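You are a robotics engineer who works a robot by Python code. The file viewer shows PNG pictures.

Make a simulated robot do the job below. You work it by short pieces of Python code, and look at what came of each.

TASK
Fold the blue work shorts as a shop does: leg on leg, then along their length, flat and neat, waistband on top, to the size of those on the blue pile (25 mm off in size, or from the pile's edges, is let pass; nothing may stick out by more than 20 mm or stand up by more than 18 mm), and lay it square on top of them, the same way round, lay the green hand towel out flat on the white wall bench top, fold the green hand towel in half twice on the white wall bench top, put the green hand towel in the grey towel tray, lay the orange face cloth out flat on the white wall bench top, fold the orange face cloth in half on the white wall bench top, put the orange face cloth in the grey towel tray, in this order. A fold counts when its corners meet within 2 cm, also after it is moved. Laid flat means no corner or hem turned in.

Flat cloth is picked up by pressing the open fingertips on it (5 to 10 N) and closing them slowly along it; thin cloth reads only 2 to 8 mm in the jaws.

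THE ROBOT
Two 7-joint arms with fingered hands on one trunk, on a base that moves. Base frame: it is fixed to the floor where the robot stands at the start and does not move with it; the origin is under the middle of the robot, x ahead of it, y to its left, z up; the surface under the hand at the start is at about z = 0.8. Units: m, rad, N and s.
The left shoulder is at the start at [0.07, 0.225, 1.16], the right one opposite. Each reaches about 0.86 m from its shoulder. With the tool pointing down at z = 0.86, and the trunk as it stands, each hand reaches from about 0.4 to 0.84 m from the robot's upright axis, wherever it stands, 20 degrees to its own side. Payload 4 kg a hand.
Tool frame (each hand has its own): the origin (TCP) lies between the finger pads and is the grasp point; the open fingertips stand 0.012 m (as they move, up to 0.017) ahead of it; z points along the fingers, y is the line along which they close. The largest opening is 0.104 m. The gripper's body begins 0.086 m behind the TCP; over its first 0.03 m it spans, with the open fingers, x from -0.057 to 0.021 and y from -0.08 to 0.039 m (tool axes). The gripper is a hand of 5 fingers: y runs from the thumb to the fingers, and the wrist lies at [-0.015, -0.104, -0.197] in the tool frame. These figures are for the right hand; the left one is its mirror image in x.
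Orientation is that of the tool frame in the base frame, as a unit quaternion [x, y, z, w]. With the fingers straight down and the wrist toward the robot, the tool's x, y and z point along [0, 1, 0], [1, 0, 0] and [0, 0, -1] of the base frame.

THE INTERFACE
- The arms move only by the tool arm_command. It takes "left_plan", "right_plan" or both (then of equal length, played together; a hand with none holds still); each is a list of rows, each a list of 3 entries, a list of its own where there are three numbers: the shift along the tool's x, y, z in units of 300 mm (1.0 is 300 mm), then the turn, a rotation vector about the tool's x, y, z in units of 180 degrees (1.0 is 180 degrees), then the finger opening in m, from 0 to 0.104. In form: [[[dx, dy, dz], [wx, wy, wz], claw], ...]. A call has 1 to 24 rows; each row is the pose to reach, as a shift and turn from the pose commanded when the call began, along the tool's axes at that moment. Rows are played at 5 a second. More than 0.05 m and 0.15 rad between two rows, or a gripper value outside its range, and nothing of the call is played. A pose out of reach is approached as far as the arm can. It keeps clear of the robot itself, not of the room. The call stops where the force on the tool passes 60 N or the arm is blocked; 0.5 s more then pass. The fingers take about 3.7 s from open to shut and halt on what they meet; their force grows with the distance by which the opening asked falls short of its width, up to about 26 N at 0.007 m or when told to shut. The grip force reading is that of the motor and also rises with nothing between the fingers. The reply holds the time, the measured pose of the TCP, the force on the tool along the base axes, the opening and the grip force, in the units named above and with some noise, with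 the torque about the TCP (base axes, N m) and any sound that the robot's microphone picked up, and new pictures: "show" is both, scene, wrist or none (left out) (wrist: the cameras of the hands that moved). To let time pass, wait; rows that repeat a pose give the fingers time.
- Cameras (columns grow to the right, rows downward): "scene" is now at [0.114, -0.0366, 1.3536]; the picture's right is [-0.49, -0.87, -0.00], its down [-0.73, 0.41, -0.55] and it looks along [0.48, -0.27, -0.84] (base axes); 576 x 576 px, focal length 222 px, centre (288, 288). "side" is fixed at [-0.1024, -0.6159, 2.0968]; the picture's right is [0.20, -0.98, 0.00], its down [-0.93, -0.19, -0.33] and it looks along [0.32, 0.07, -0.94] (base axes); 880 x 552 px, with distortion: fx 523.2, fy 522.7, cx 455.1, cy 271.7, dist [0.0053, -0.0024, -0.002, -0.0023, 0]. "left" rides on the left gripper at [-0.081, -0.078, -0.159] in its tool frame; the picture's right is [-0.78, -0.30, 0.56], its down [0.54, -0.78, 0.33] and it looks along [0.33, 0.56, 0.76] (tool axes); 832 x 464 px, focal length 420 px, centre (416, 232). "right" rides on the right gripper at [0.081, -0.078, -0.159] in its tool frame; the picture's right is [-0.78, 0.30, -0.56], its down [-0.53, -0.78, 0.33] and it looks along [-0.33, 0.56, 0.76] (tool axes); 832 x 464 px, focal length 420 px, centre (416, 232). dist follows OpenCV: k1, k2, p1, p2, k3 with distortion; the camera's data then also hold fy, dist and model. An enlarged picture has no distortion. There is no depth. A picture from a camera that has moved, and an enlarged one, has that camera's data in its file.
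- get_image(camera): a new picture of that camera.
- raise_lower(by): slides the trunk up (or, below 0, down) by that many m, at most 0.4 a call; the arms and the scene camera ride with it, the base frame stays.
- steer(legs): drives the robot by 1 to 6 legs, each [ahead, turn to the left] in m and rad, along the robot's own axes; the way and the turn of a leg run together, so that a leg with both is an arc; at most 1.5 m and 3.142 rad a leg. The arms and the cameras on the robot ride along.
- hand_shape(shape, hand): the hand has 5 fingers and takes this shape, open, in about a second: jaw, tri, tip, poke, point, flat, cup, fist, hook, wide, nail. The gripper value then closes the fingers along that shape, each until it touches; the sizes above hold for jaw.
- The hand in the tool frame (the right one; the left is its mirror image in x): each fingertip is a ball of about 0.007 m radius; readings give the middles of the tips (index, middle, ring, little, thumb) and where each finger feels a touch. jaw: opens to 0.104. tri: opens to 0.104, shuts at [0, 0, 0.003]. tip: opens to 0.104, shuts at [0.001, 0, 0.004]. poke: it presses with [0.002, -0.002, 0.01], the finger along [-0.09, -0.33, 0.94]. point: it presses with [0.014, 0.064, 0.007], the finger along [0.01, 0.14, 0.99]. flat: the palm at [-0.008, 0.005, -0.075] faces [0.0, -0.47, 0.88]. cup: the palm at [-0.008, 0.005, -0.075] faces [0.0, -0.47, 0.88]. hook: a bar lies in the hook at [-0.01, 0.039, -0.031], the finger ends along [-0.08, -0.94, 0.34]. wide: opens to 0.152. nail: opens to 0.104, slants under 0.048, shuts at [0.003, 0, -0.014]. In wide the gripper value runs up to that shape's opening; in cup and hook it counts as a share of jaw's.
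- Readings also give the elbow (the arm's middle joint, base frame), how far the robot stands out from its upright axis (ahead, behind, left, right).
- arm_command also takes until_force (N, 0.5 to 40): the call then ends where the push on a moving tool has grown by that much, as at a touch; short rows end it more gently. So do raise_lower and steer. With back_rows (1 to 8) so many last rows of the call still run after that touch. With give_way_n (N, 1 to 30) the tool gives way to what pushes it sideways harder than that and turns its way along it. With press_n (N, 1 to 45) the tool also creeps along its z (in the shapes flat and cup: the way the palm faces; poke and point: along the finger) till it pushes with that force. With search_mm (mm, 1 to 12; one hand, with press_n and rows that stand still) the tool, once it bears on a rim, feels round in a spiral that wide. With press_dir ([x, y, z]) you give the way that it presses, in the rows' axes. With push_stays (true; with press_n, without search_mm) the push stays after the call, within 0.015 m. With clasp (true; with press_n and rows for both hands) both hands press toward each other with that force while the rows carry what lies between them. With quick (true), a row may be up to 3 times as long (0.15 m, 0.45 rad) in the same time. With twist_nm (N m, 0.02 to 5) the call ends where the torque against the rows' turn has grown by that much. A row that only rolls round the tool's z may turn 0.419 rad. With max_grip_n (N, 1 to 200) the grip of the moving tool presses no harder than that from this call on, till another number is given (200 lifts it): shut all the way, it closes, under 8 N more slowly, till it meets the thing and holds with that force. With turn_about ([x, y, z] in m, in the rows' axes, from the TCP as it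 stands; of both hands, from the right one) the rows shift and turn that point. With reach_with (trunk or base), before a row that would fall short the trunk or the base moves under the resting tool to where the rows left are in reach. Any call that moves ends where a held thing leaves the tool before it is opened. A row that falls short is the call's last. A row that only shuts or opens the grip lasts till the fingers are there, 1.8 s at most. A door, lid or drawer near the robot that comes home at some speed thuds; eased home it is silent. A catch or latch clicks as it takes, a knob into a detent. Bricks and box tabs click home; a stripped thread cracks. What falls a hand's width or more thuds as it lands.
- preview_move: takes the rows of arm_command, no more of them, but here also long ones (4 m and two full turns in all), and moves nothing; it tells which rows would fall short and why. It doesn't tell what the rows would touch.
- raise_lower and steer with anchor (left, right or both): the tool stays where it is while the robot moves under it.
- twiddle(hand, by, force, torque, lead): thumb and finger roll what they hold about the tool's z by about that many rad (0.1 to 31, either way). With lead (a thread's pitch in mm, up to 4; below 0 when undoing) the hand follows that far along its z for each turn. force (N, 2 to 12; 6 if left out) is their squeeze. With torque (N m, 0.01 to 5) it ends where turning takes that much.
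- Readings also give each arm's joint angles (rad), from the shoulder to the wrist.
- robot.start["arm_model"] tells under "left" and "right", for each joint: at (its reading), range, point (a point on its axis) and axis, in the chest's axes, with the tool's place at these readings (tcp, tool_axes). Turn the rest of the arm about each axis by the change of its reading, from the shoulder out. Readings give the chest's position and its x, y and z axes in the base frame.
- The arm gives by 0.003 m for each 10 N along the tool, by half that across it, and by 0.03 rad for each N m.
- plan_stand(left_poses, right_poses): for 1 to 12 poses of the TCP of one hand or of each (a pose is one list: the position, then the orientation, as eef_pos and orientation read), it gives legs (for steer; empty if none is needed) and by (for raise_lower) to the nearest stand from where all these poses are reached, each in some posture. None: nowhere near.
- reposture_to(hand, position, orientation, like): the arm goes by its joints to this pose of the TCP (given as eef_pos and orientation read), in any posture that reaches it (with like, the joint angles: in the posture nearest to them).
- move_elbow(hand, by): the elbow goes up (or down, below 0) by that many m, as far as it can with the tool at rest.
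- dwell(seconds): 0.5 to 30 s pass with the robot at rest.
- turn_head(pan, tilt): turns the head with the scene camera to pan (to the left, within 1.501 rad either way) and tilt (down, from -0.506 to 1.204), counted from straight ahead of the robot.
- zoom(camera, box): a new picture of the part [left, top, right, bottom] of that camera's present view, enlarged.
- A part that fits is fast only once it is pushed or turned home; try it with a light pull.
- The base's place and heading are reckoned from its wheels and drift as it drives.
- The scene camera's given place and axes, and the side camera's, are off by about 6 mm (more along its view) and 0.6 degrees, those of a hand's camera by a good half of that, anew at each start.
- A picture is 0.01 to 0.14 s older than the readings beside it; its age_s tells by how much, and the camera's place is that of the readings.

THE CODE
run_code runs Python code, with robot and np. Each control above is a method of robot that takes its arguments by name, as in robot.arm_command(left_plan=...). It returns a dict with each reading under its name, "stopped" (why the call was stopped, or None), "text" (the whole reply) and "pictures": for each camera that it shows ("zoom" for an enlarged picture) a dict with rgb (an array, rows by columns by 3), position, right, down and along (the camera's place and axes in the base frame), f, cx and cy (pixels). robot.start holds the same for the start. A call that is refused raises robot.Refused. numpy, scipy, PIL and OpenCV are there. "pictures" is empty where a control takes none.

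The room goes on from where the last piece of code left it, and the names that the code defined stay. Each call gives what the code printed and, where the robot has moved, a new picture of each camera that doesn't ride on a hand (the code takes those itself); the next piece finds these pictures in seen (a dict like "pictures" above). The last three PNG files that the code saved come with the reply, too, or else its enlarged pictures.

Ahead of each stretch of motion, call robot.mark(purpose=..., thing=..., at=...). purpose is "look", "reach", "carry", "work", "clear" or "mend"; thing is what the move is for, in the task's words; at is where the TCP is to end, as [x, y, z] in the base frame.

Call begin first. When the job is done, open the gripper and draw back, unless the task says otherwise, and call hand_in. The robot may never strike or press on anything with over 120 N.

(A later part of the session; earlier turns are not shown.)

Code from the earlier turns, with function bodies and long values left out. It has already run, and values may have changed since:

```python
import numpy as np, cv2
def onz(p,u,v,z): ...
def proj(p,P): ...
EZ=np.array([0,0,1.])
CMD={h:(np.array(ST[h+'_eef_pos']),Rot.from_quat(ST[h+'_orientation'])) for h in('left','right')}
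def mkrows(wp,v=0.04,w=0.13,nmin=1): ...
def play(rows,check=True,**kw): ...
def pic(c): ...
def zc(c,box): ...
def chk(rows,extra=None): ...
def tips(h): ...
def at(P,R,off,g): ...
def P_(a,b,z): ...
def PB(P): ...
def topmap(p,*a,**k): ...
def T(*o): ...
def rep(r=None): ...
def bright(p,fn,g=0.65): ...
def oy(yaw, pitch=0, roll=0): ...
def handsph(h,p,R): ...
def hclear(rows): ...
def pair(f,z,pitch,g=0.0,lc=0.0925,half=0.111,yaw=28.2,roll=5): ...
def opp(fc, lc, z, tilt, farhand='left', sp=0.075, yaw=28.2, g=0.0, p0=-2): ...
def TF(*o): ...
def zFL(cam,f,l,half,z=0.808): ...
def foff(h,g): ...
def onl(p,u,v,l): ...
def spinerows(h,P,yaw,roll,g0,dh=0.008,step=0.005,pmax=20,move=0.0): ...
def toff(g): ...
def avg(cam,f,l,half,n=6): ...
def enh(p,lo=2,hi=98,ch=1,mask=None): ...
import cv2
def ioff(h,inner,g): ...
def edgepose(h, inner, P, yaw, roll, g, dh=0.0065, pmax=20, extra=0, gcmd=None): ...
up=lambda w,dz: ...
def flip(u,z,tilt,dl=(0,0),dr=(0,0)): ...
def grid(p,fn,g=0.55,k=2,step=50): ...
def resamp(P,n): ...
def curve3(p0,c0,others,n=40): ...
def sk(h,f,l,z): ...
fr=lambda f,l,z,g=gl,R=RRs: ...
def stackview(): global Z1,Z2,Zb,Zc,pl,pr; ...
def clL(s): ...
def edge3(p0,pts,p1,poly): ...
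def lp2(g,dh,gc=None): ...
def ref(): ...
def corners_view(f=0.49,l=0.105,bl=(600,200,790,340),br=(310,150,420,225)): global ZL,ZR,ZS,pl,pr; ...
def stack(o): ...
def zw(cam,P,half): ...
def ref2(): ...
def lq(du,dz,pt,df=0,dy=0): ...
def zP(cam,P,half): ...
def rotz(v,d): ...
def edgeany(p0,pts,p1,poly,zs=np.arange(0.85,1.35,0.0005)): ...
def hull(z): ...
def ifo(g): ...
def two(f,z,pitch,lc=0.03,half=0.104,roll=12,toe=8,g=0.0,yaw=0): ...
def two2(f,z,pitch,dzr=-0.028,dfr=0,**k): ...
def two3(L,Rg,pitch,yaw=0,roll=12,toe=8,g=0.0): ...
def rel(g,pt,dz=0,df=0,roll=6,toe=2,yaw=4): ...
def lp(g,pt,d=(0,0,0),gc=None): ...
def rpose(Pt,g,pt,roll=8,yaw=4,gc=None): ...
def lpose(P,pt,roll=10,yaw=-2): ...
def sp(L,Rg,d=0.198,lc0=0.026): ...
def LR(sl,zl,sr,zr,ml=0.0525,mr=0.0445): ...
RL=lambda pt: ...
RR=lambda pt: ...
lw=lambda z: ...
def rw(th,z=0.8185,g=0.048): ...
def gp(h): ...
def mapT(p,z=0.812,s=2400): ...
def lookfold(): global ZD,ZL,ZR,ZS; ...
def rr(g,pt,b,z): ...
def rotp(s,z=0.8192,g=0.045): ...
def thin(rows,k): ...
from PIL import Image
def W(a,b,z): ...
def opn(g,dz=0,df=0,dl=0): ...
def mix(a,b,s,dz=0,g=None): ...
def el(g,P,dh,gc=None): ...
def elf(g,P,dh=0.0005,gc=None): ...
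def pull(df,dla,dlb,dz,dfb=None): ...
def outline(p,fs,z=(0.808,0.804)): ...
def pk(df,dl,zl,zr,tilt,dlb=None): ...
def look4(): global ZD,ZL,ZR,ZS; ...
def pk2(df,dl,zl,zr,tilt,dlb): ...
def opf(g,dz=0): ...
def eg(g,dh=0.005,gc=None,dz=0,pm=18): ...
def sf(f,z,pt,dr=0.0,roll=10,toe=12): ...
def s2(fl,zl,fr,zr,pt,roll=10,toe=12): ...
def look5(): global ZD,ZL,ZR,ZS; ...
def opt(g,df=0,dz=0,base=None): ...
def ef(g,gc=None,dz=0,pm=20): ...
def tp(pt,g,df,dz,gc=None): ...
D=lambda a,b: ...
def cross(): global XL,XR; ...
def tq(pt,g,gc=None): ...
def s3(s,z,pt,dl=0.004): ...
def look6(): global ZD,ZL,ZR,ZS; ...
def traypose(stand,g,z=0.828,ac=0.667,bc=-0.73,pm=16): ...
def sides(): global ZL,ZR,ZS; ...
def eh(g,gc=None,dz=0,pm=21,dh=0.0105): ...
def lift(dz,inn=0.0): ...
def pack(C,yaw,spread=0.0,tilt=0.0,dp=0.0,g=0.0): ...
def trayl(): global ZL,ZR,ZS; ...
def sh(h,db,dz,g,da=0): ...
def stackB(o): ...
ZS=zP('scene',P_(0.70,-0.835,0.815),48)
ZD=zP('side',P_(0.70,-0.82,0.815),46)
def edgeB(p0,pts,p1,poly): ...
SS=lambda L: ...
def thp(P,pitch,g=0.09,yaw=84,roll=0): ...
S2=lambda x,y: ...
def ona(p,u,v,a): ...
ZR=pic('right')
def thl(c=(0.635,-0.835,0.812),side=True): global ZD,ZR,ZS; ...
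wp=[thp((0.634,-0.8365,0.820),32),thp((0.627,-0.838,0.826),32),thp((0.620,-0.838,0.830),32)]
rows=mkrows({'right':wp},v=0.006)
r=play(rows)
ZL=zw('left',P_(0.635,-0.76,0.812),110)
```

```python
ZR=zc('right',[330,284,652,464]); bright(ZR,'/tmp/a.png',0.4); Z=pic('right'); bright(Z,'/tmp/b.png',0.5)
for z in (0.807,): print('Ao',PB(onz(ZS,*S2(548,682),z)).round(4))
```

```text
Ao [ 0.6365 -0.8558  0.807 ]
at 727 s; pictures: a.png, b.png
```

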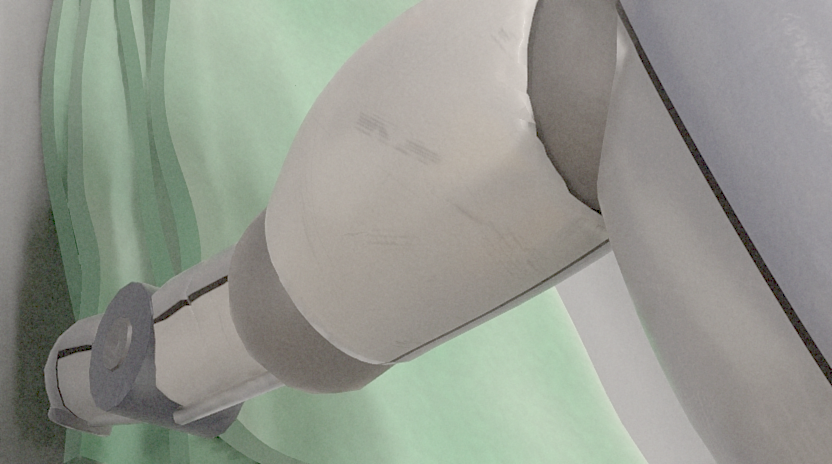

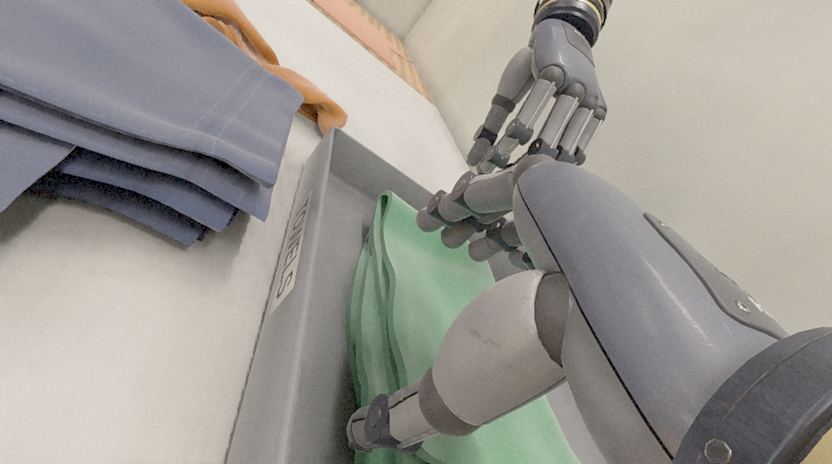

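```python
wp=[thp((0.618,-0.846,0.838),29),thp((0.630,-0.868,0.868),24)]
rows=mkrows({'right':wp},v=0.012); print(len(rows['right']),chk(rows))
robot.mark(purpose='clear',thing='green hand towel',at=list(map(float,wp[-1][0])))
r=play(rows); rep(r); thl((0.635,-0.845,0.815))
```

```text
4 every row is in reach
left [ 0.6978 -0.6074  0.9037] F [ 0.9  0.5 -0.4] open 0.0232 gf 0.1 q [ 1.78  0.4  -2.18  0.85 -0.25  1.11  1.59]
right [ 0.6353 -0.8212  0.891 ] F [-1.5  0.6 -0.8] open 0.0897 gf 0.0 q [ 1.72  0.61 -2.06  1.24 -0.13  0.86  1.54]
t 728.7 stopped None chest [ 0.028 -0.72   1.098] hd -1.2
thumb [ 0.6312 -0.8687  0.8669]
at 729 s; pictures: scene, side, a.png, b.png, c.png
```

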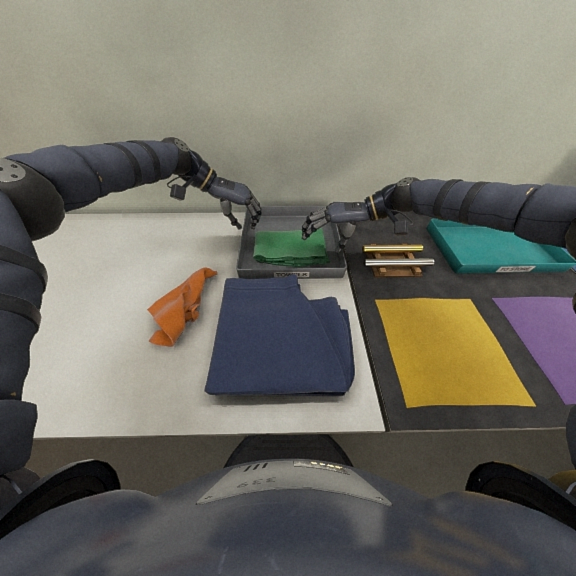

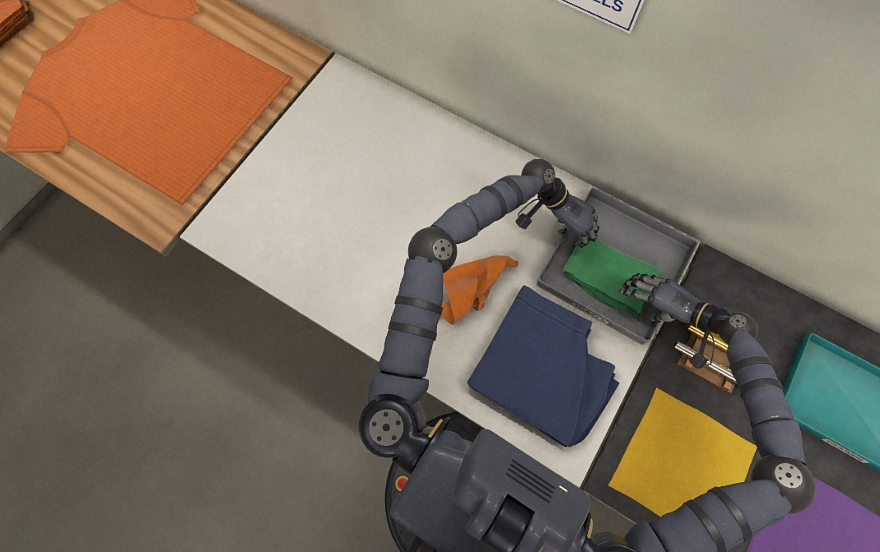

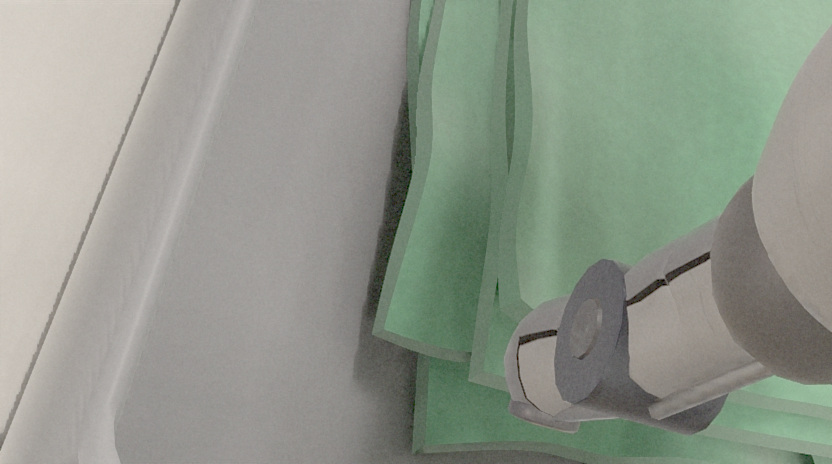

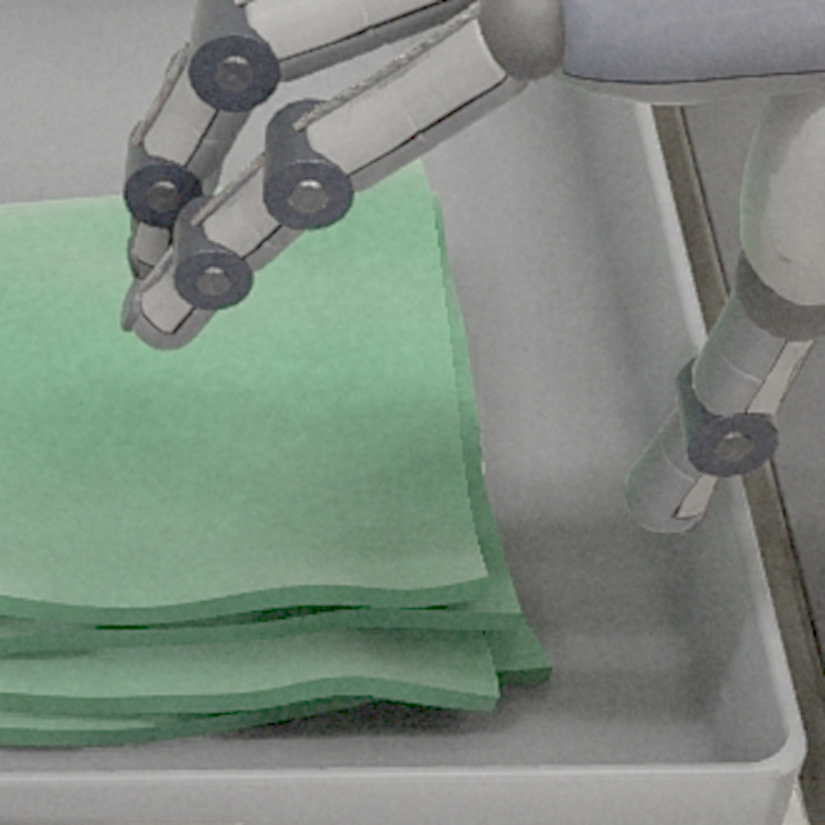

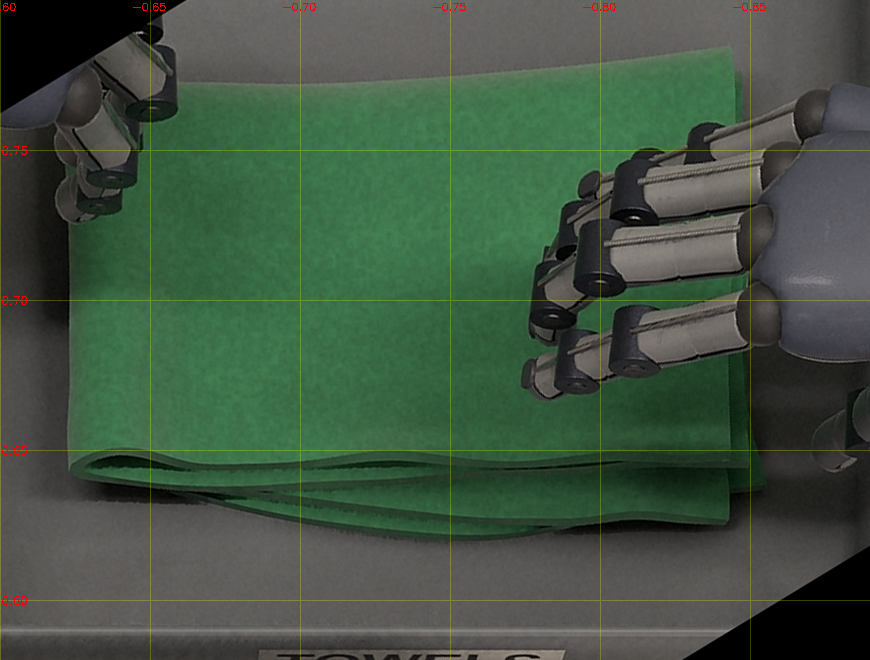

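```python
K={}
for nm,(r_,s_) in dict(Ao=((419,449),(550,674)),Ai=((378,333),(497,702)),Bi=((474,376),(521,622)),Bo=((513,317),(485,586))).items():
    print(nm,end=' '); K[nm]=T((ZR,*r_),(ZS,*S2(*s_)))
ks=list(K); print({a+'-'+b:(round(float(np.linalg.norm((K[a]-K[b])[:2]))*1000,1),round(float(np.linalg.norm((K[a]-K[b])))*1000,1)) for i,a in enumerate(ks) for b in ks[i+1:]})
```

```text
Ao [ 0.6411 -0.8562  0.8056] [0.0017 0.0017]
Ai [ 0.6271 -0.8427  0.812 ] [0.0015 0.0015]
Bi [ 0.6425 -0.8486  0.8193] [0.0015 0.0015]
Bo [ 0.6447 -0.8407  0.827 ] [0.0013 0.0013]
{'Ao-Ai': (19.5, 20.5), 'Ao-Bi': (7.7, 15.6), 'Ao-Bo': (15.9, 26.6), 'Ai-Bi': (16.5, 18.0), 'Ai-Bo': (17.7, 23.2), 'Bi-Bo': (8.2, 11.3)}
at 729 s; pictures: none, as the robot has not moved
```

```python
def thL(P,pitch=24,g=0.09,yaw=0,roll=0): return at(P_(*P),oy(yaw,pitch,roll),toff(g),g)
wl=[thL((0.665,-0.635,0.905),16,0.06,-50),thL((0.632,-0.700,0.885),22,0.09,-10),thL((0.622,-0.722,0.858),24),thL((0.620,-0.725,0.830),24)]
c0=(CMD['right'][0],CMD['right'][1],0.09); e=thp((0.6275,-0.840,0.828),32,yaw=77)
wr=[mix(c0,e,0.15),mix(c0,e,0.35),mix(c0,e,0.65,dz=0.002),e]
rows=mkrows({'left':wl,'right':wr},v=0.016,w=0.13); print(len(rows['left']),chk(rows),hclear(rows))
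print([PB(p+R.apply(toff(g))).round(3).tolist() for p,R,g in rows['left']][::2])
```

```text
15 every row is in reach [0.139 0.132 0.125 0.117 0.11  0.103 0.094 0.084 0.075 0.066 0.059 0.047
 0.036 0.03  0.025]
[[0.694, -0.596, 0.902], [0.683, -0.612, 0.906], [0.669, -0.629, 0.906], [0.656, -0.65, 0.902], [0.644, -0.675, 0.895], [0.633, -0.698, 0.886], [0.622, -0.721, 0.861], [0.62, -0.725, 0.83]]
at 729 s; pictures: scene, side
```

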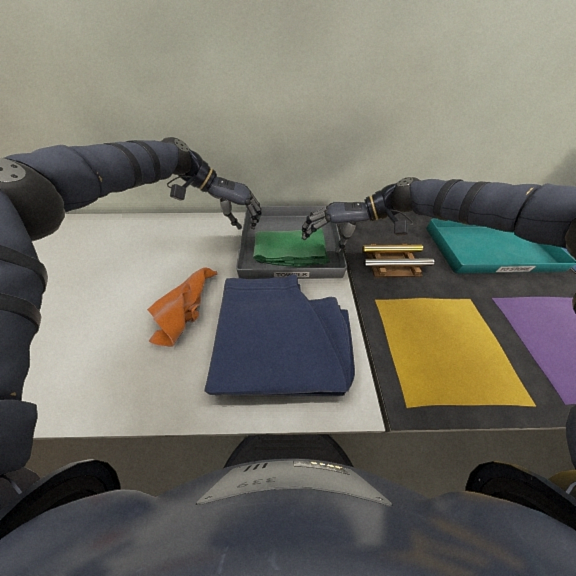

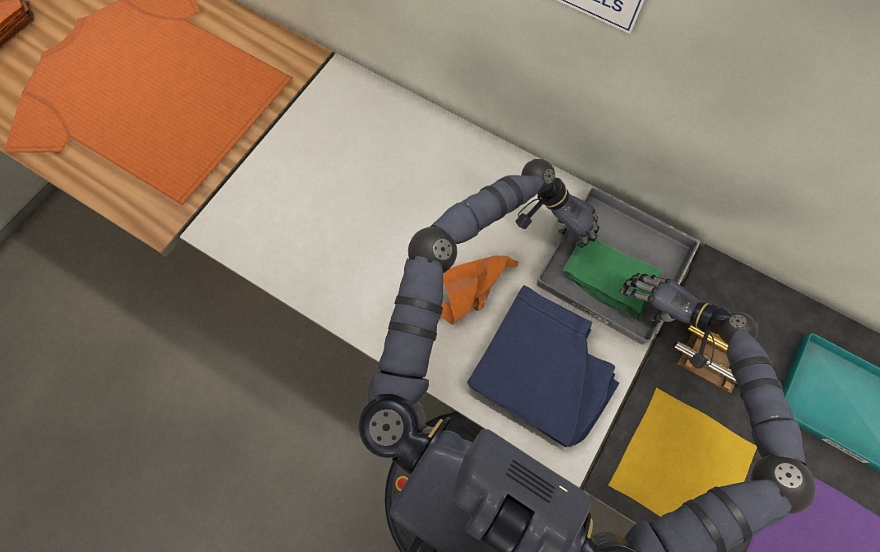

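```python
def handfine(h,p,R,g):
    s=1 if h=='right' else -1; y=0.007+g/2; L=[]
    for x,dz in ((0.007,0),(-0.011,0),(-0.028,-0.004),(-0.044,-0.02)):
        pts=np.array([[x,y,0.003+dz],[x,y+0.003+(0.09-g)*0.1,-0.017+dz*0.8],[x,0.05-(0.09-g)*0.12,-0.042+dz*0.5],[x,0.02,-0.08]])
        for i in range(3):
            for t in (0,0.33,0.66): L.append((pts[i]*(1-t)+pts[i+1]*t,0.009 if i==0 else 0.011))
    pts=np.array([[0,-0.008-g/2,0.002],[0,-0.053+(0.09-g)*0.35,-0.018],[0.004,-0.047+(0.09-g)*0.15,-0.055],[0.004,-0.04,-0.1]])
    for i in range(3):
        for t in (0,0.33,0.66): L.append((pts[i]*(1-t)+pts[i+1]*t,(0.009,0.012,0.017)[i]))
    for x in (0.005,-0.018,-0.041):
        for t in np.linspace(0,1,5): L.append((np.array([x,0.015,-0.085])*(1-t)+np.array([x*0.7-0.005,-0.055,-0.14])*t,0.019))
    A=np.array([v*[s,1,1] for v,_ in L]); r_=np.array([q for _,q in L]); B,rb=handsph(h,p,R); k=[0,1,2,5,6]
    return np.vstack([p+R.apply(A),B[k]]),np.r_[r_,rb[k]]
def hfine(rows):
    o=[]
    for a,b in zip(rows['left'],rows['right']):
        A,ra=handfine('left',*a);B,rb=handfine('right',*b); o.append((np.linalg.norm(A[:,None]-B[None],axis=-1)-ra[:,None]-rb[None]).min())
    return np.round(o,3)
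print(hfine(rows))
if hfine(rows).min()>0.008:
    robot.mark(purpose='mend',thing='corners of the green hand towel',at=list(map(float,wl[-1][0])))
    r=play(rows); rep(r)
    def thb():
        global ZL,ZR,ZS
        ims=[]
        for h,c in (('left',tips('left')[4]-EZ*0.01),('right',P_(0.635,-0.845,0.812))):
            Z=zw(h,c,70); im=np.clip((Z['rgb']/255.)**0.42*255,0,255).astype(np.uint8).copy(); t=tips(h)[4]; print(h,'thumb',PB(t).round(4))
            u,v=proj(Z,np.r_[t[:2],0.808]); cv2.circle(im,(int(u),int(v)),3,(255,255,0),-1); ims.append(im)
            if h=='left': ZL=Z
            else: ZR=Z
        Image.fromarray(np.vstack(ims)).save('/tmp/a.png')
        ZS=zP('scene',P_(0.65,-0.77,0.83),48); bright({'rgb':cv2.resize(ZS['rgb'][138:438,38:538],None,fx=2,fy=2,interpolation=cv2.INTER_CUBIC)},'/tmp/b.png',0.45)
    thb()
```

```text
[0.11  0.102 0.093 0.084 0.076 0.069 0.063 0.058 0.054 0.052 0.048 0.034
 0.025 0.021 0.017]
left [ 0.6665 -0.7248  0.8528] F [-0.3  2.1  0.2] open 0.0908 gf 0.0 q [ 1.72  0.24 -2.09  1.68  0.49 -1.21  1.95]
right [ 0.6378 -0.7992  0.8571] F [-0.5 -0.2  2.2] open 0.0897 gf 0.0 q [ 1.55  0.65 -1.95  1.3  -0.04  0.67  1.42]
t 732.4 stopped None chest [ 0.028 -0.72   1.099] hd -1.2
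left thumb [ 0.6194 -0.7232  0.8289]
right thumb [ 0.6286 -0.8423  0.8269]
at 732 s; pictures: scene, side, a.png, b.png
```

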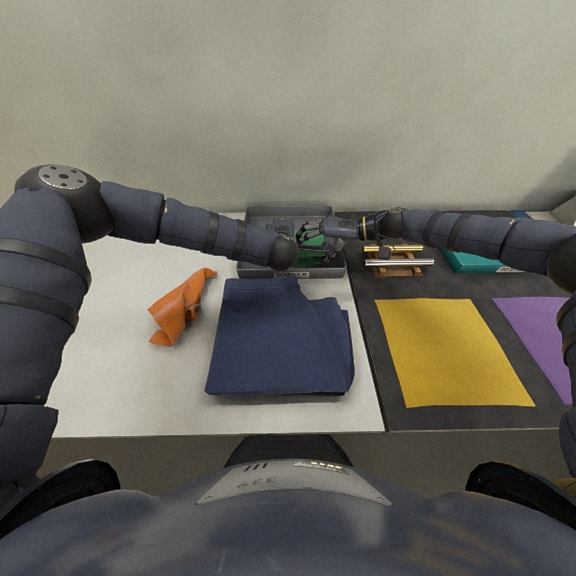

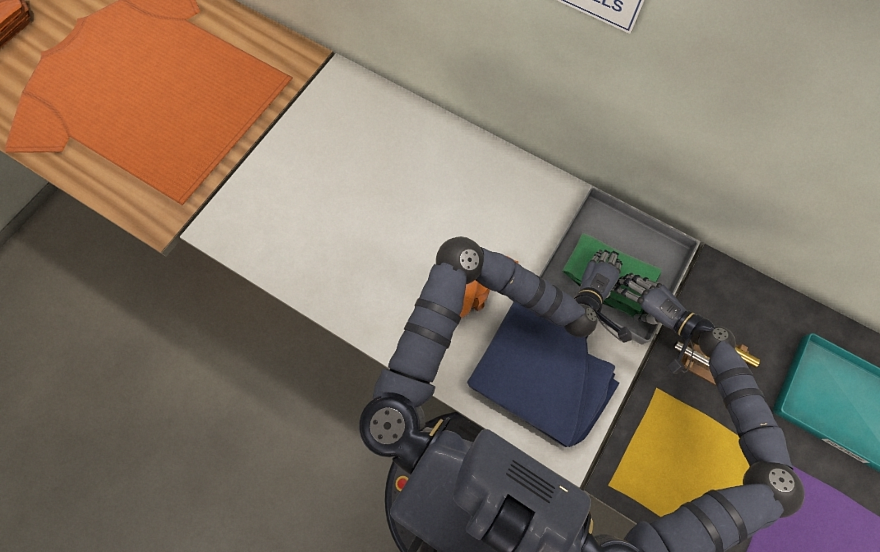

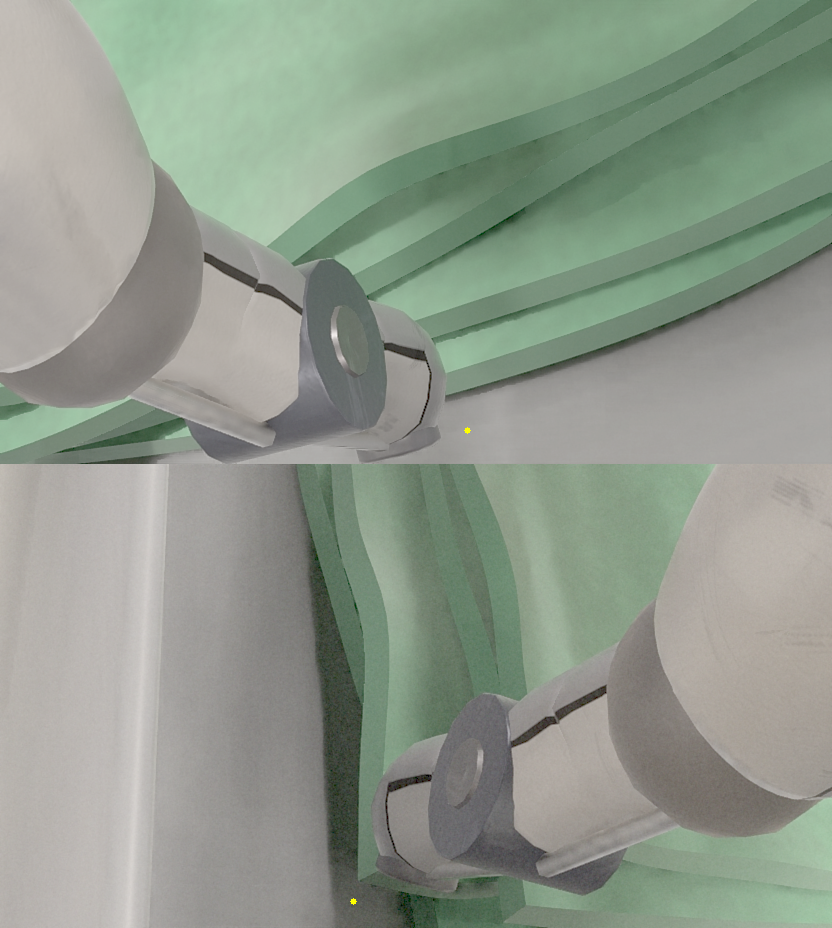

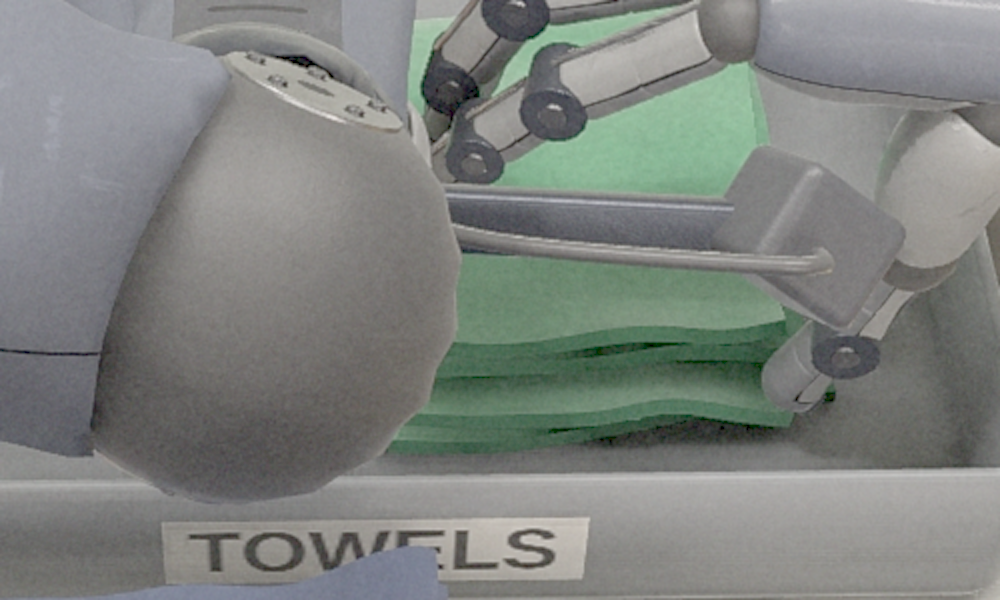

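```python
for nm,q,z in (('L1 bottom',(450,394),0.8045),('L1 top',(450,372),0.8085),('L1 top b',(560,340),0.8085),('L2 bottom',(440,339),0.8115),('L2 top',(440,315),0.8155)): print(nm,PB(onz(ZL,*q,z)).round(4))
S3=lambda x,y:(38+x/2,138+y/2)
T((ZR,365,413),(ZS,*S3(791,420)))
print(PB(onz(ZR,365,413,0.8135)).round(4))
Zq=pic('left'); bright(Zq,'/tmp/a.png',0.5)
```

```text
L1 bottom [ 0.6268 -0.7197  0.8045]
L1 top [ 0.627  -0.7225  0.8085]
L1 top b [ 0.6249 -0.7385  0.8085]
L2 bottom [ 0.6298 -0.7235  0.8115]
L2 top [ 0.6302 -0.7263  0.8155]
[ 0.6257 -0.8425  0.8127] [0.0011 0.0011]
[ 0.6265 -0.8423  0.8135]
at 732 s; pictures: a.png
```

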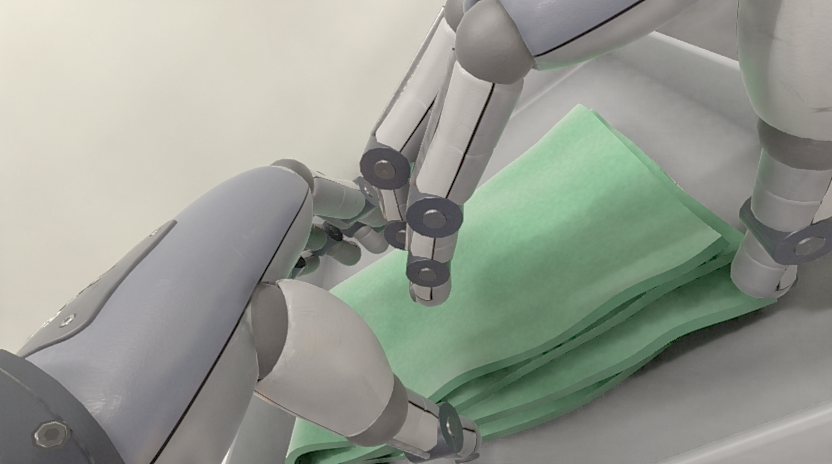

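```python
wl=[thL((0.6215,-0.7255,0.822)),thL((0.6222,-0.7255,0.8128))]
wr=[thp((0.627,-0.8378,0.8225),32,yaw=77),thp((0.627,-0.8378,0.8146),32,yaw=77)]
rows=mkrows({'left':wl,'right':wr},v=0.004); print(len(rows['left']),hfine(rows))
robot.mark(purpose='mend',thing='corners of the green hand towel',at=list(map(float,wl[-1][0])))
r=play(rows); rep(r); thb()
```

```text
5 [0.015 0.014 0.013 0.013 0.013]
left [ 0.6685 -0.7256  0.8374] F [-1.2  1.1  4. ] open 0.0904 gf 0.1 q [ 1.68  0.23 -2.1   1.66  0.46 -1.2   1.96]
right [ 0.6371 -0.796   0.8454] F [-0.2 -0.4  5.7] open 0.0897 gf 0.1 q [ 1.52  0.65 -1.94  1.29 -0.03  0.67  1.39]
t 733.9 stopped None chest [ 0.027 -0.72   1.099] hd -1.2
left thumb [ 0.6223 -0.7253  0.8141]
right thumb [ 0.6284 -0.8378  0.8153]
at 734 s; pictures: scene, side, a.png, b.png
```

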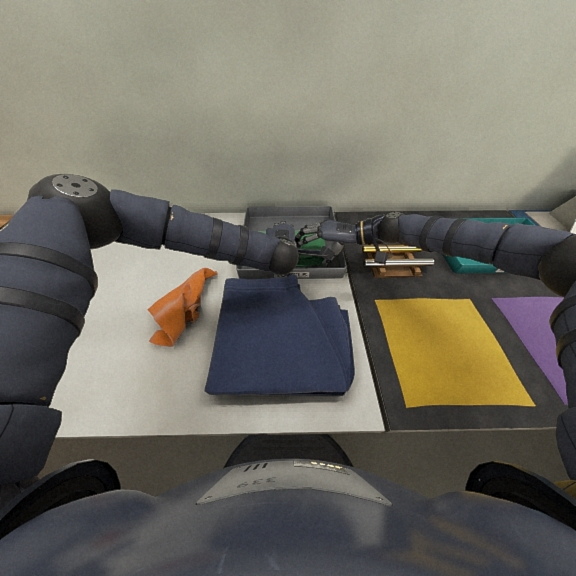

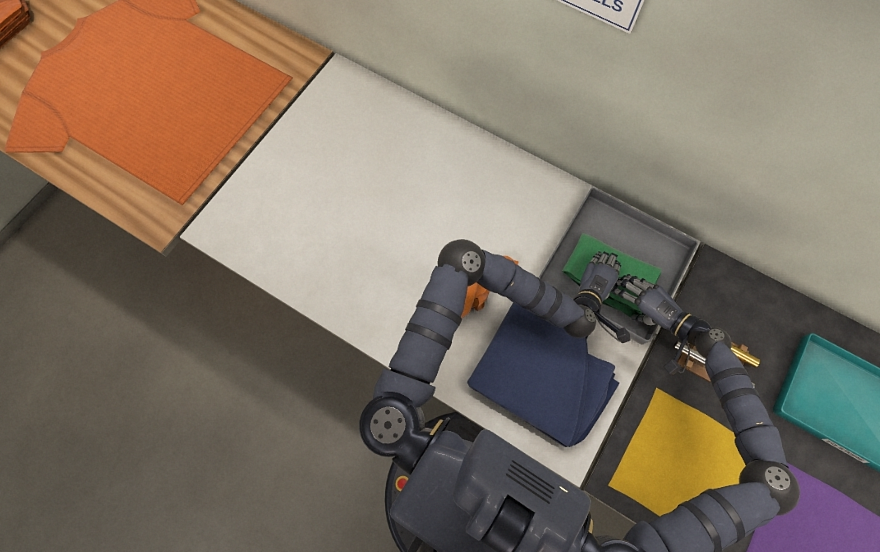

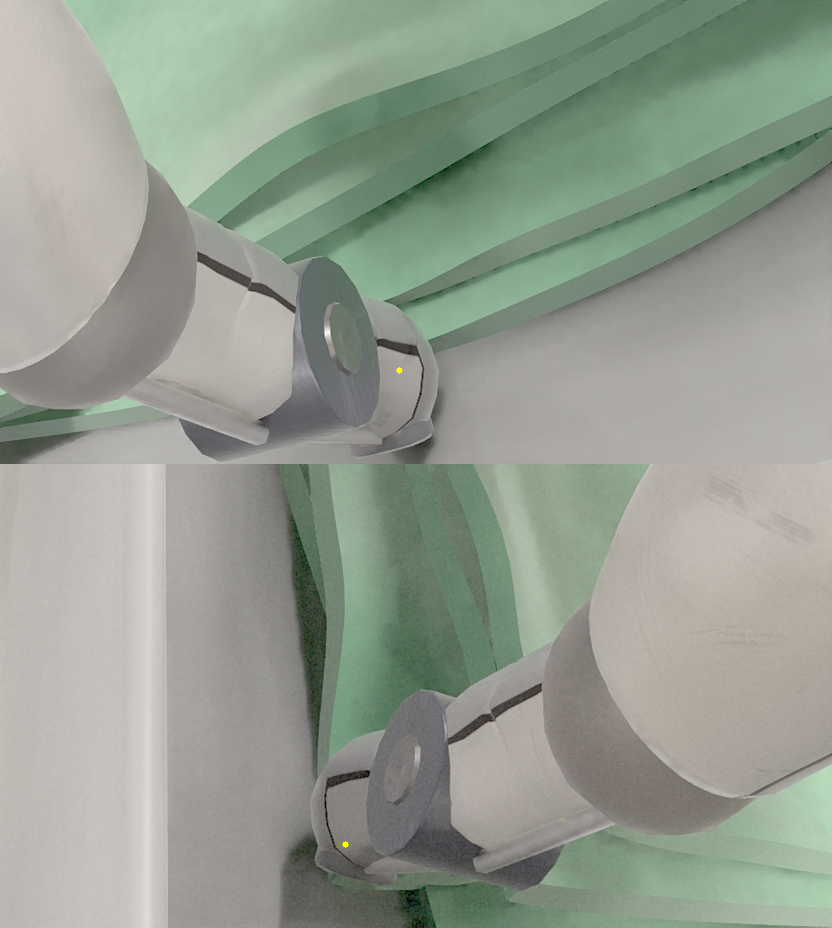

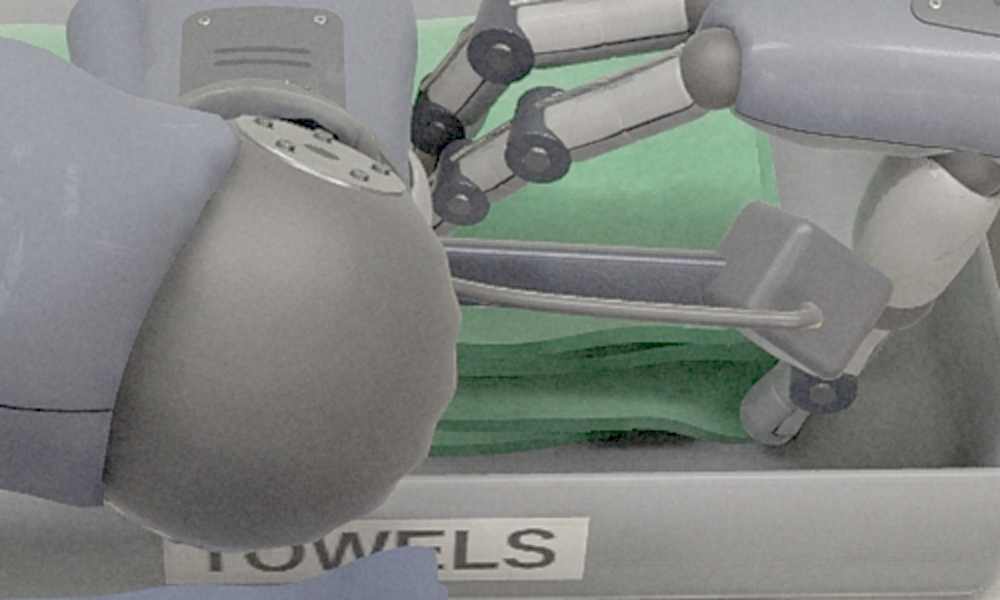

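```python
wl=[thL((0.619,-0.7215,0.8126)),thL((0.618,-0.7175,0.8126))]
rows=mkrows({'left':wl},v=0.002); print(len(rows['left']))
robot.mark(purpose='mend',thing='corners of the green hand towel',at=list(map(float,wl[-1][0])))
r=play(rows); rep(r); thb()
```

```text
5
left [ 0.6647 -0.7178  0.8373] F [ 0.4 -0.3  2.6] open 0.0912 gf 0.1 q [ 1.68  0.25 -2.1   1.69  0.45 -1.2   1.96]
right [ 0.6375 -0.7959  0.8455] F [0.6 0.6 5.2] open 0.0893 gf 0.0 q [ 1.52  0.64 -1.94  1.29 -0.03  0.67  1.39]
t 735.3 stopped None chest [ 0.027 -0.72   1.099] hd -1.2
left thumb [ 0.6181 -0.7196  0.814 ]
right thumb [ 0.6283 -0.8377  0.8152]
at 735 s; pictures: scene, side, a.png, b.png
```

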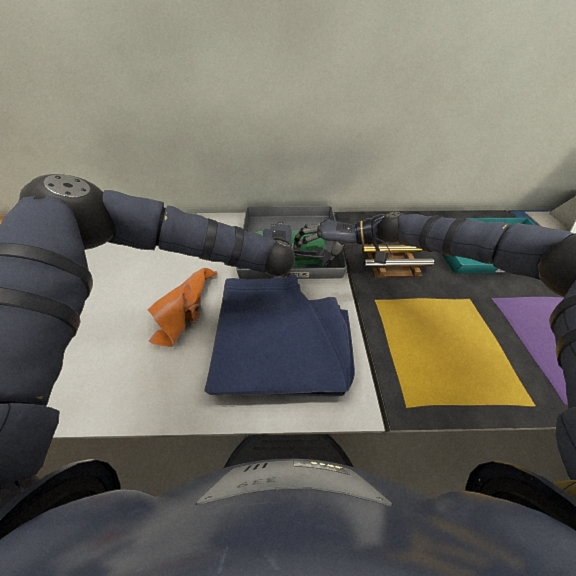

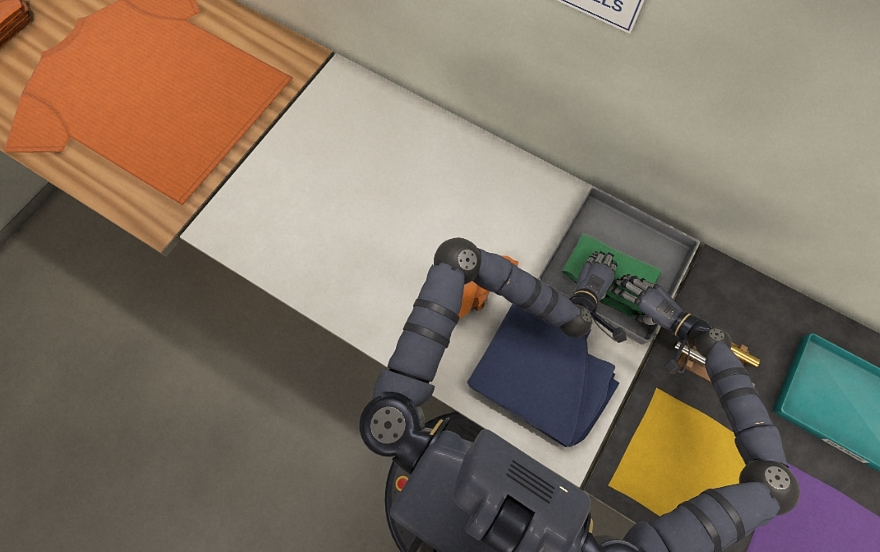

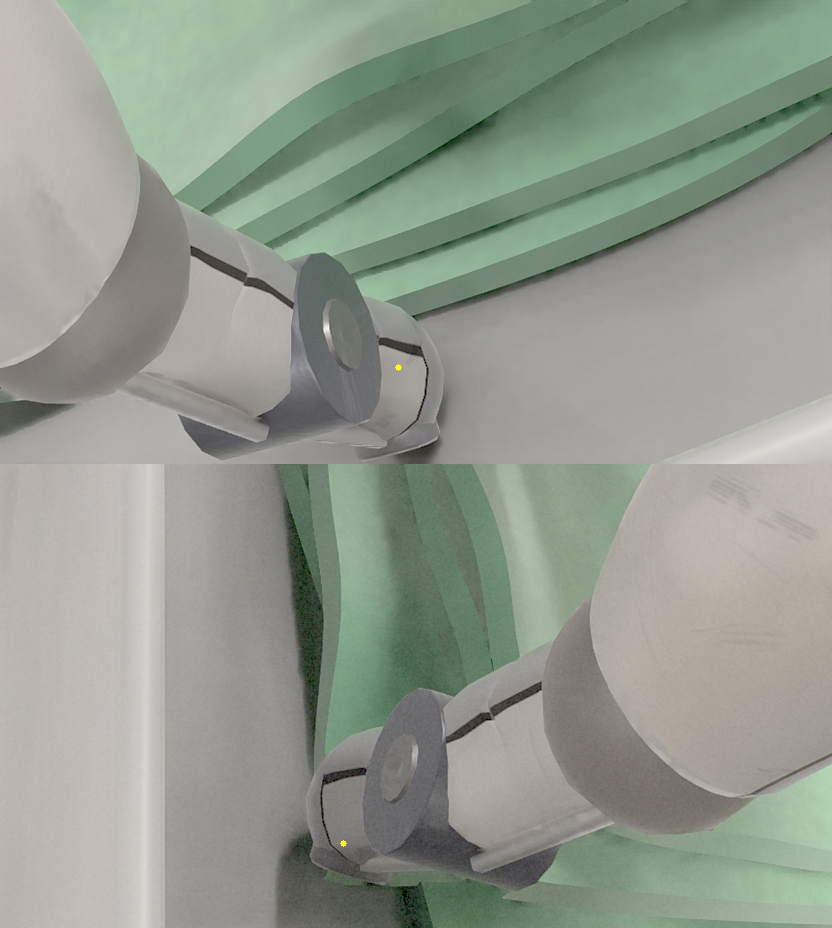

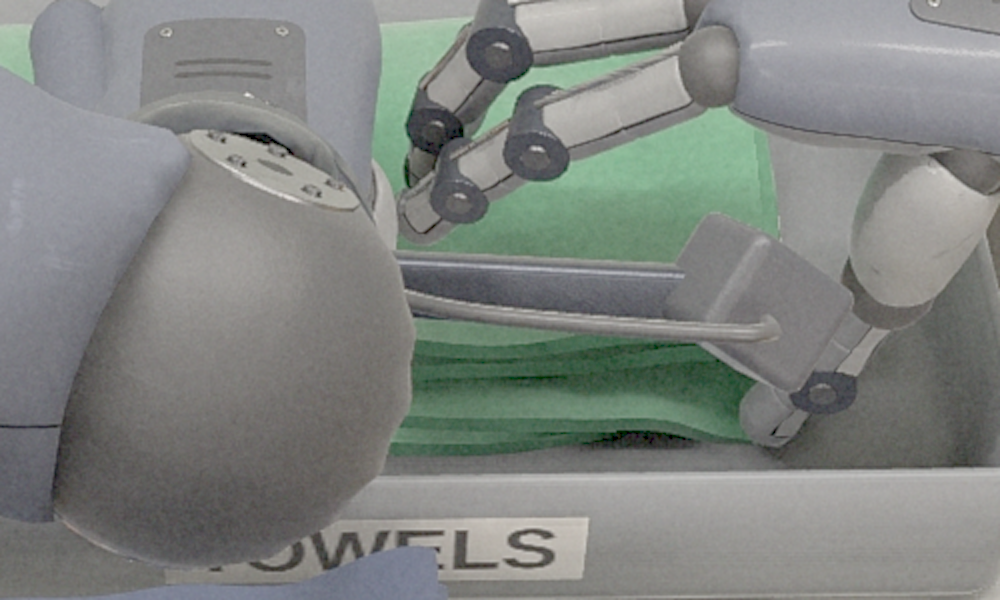

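```python
for nm,q,z in (('L1 top',(387,300),0.8085),('L1 top b',(500,266),0.8085),('L2 top',(345,258),0.8155),('L2 top b',(450,222),0.8155)): print(nm,PB(onz(ZL,*q,z)).round(4))
wl=[thL((0.6185,-0.719,0.818)),thL((0.622,-0.7245,0.8225)),thL((0.6250,-0.7255,0.821)),thL((0.6252,-0.7255,0.8140))]
rows=mkrows({'left':wl},v=0.004); print(len(rows['left']))
robot.mark(purpose='mend',thing='corners of the green hand towel',at=list(map(float,wl[-1][0])))
r=play(rows); rep(r); thb()
```

```text
L1 top [ 0.6265 -0.7197  0.8085]
L1 top b [ 0.6242 -0.7356  0.8085]
L2 top [ 0.6294 -0.7188  0.8155]
L2 top b [ 0.6274 -0.7338  0.8155]
7
left [ 0.6719 -0.7247  0.8384] F [-0.1  2.   4.6] open 0.0901 gf 0.1 q [ 1.69  0.23 -2.1   1.65  0.47 -1.18  1.96]
right [ 0.6373 -0.7951  0.8457] F [1.3 1.1 4.4] open 0.0882 gf 0.0 q [ 1.52  0.64 -1.94  1.29 -0.03  0.67  1.39]
t 737.0 stopped None chest [ 0.027 -0.72   1.098] hd -1.2
left thumb [ 0.6245 -0.7246  0.8144]
right thumb [ 0.6285 -0.8372  0.8151]
at 737 s; pictures: scene, side, a.png, b.png
```

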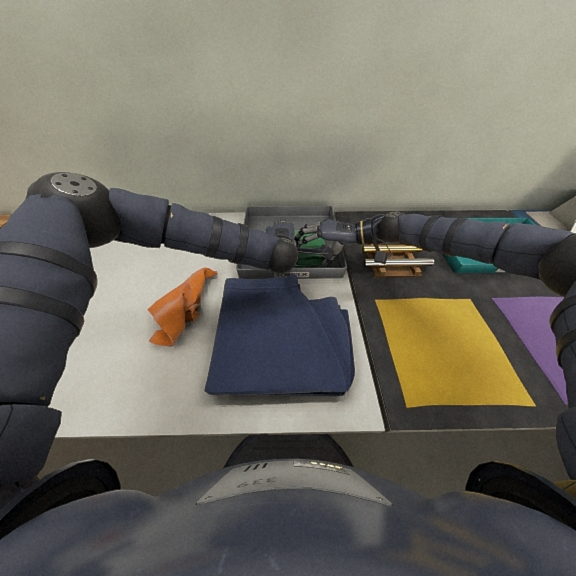

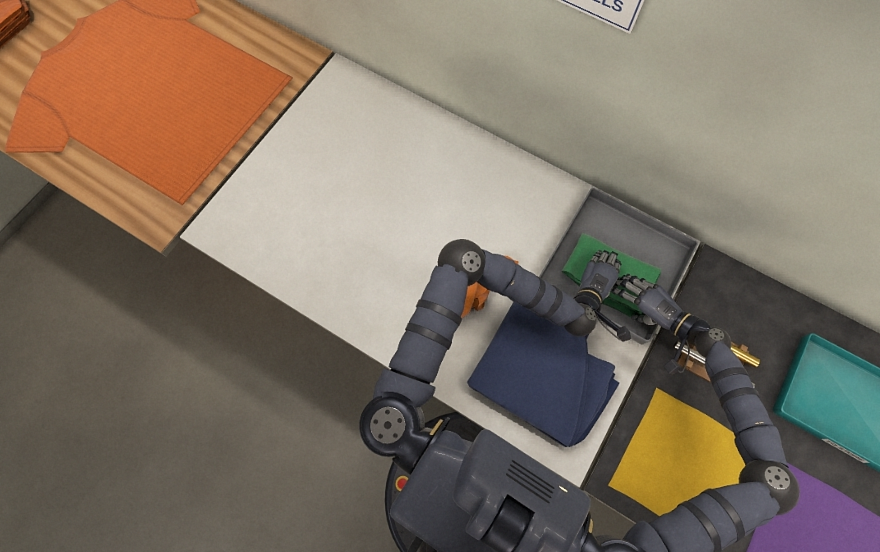

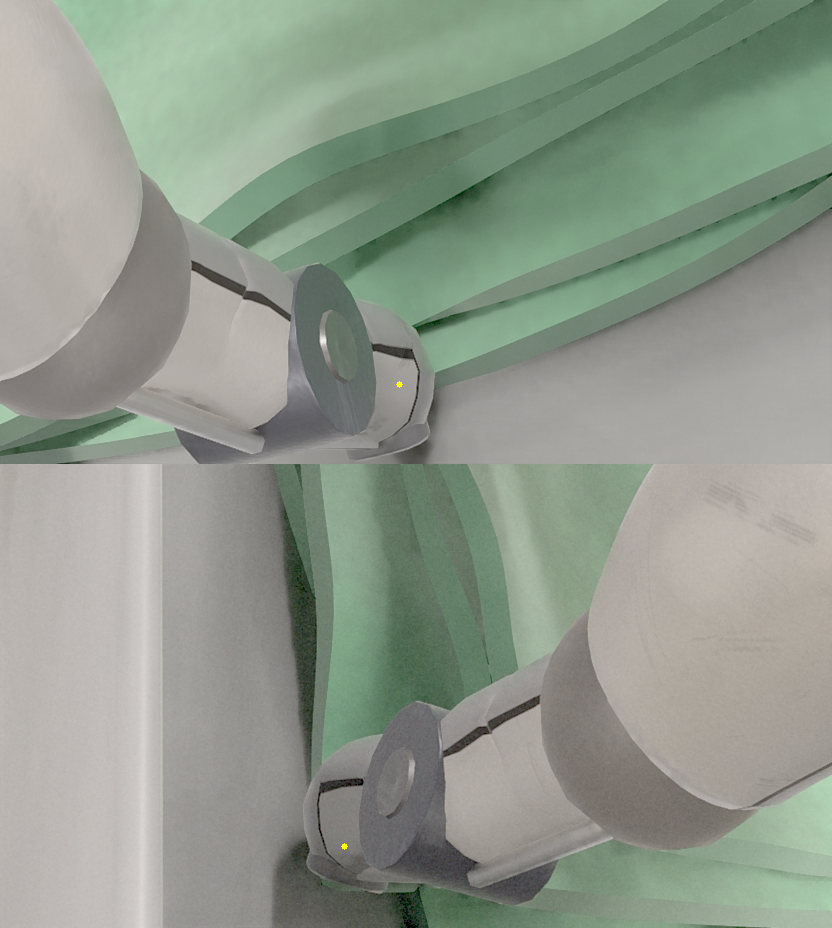

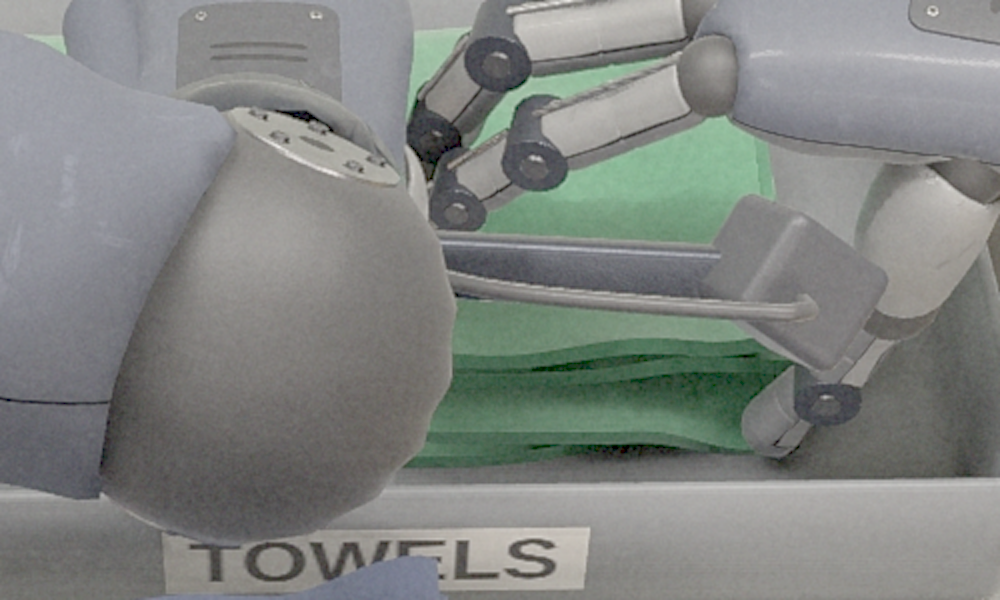

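```python
ZL0,ZR0=ZL,ZR; F0=pic('right')
wl=[thL((0.6252,-0.7160,0.8135))]
rows=mkrows({'left':wl},v=0.002); print(len(rows['left']))
robot.mark(purpose='mend',thing='corners of the green hand towel',at=list(map(float,wl[-1][0])))
r=play(rows); rep(r); thb()
F1=pic('right'); bright({'rgb':np.hstack([cv2.resize(F[180:464,300:560],None,fx=2,fy=2) for F in (F0['rgb'],F1['rgb'])])},'/tmp/c.png',0.42)
```

```text
5
left [ 0.6711 -0.7173  0.8377] F [-1.2 -0.2  2.8] open 0.092 gf 0.1 q [ 1.69  0.25 -2.1   1.66  0.46 -1.18  1.96]
right [ 0.6371 -0.7953  0.8458] F [1.1 1.6 4.9] open 0.0912 gf 0.1 q [ 1.52  0.64 -1.94  1.29 -0.03  0.67  1.39]
t 738.4 stopped None chest [ 0.027 -0.72   1.098] hd -1.2
left thumb [ 0.6233 -0.718   0.8131]
right thumb [ 0.6283 -0.8374  0.8152]
at 738 s; pictures: scene, side, a.png, b.png, c.png
```

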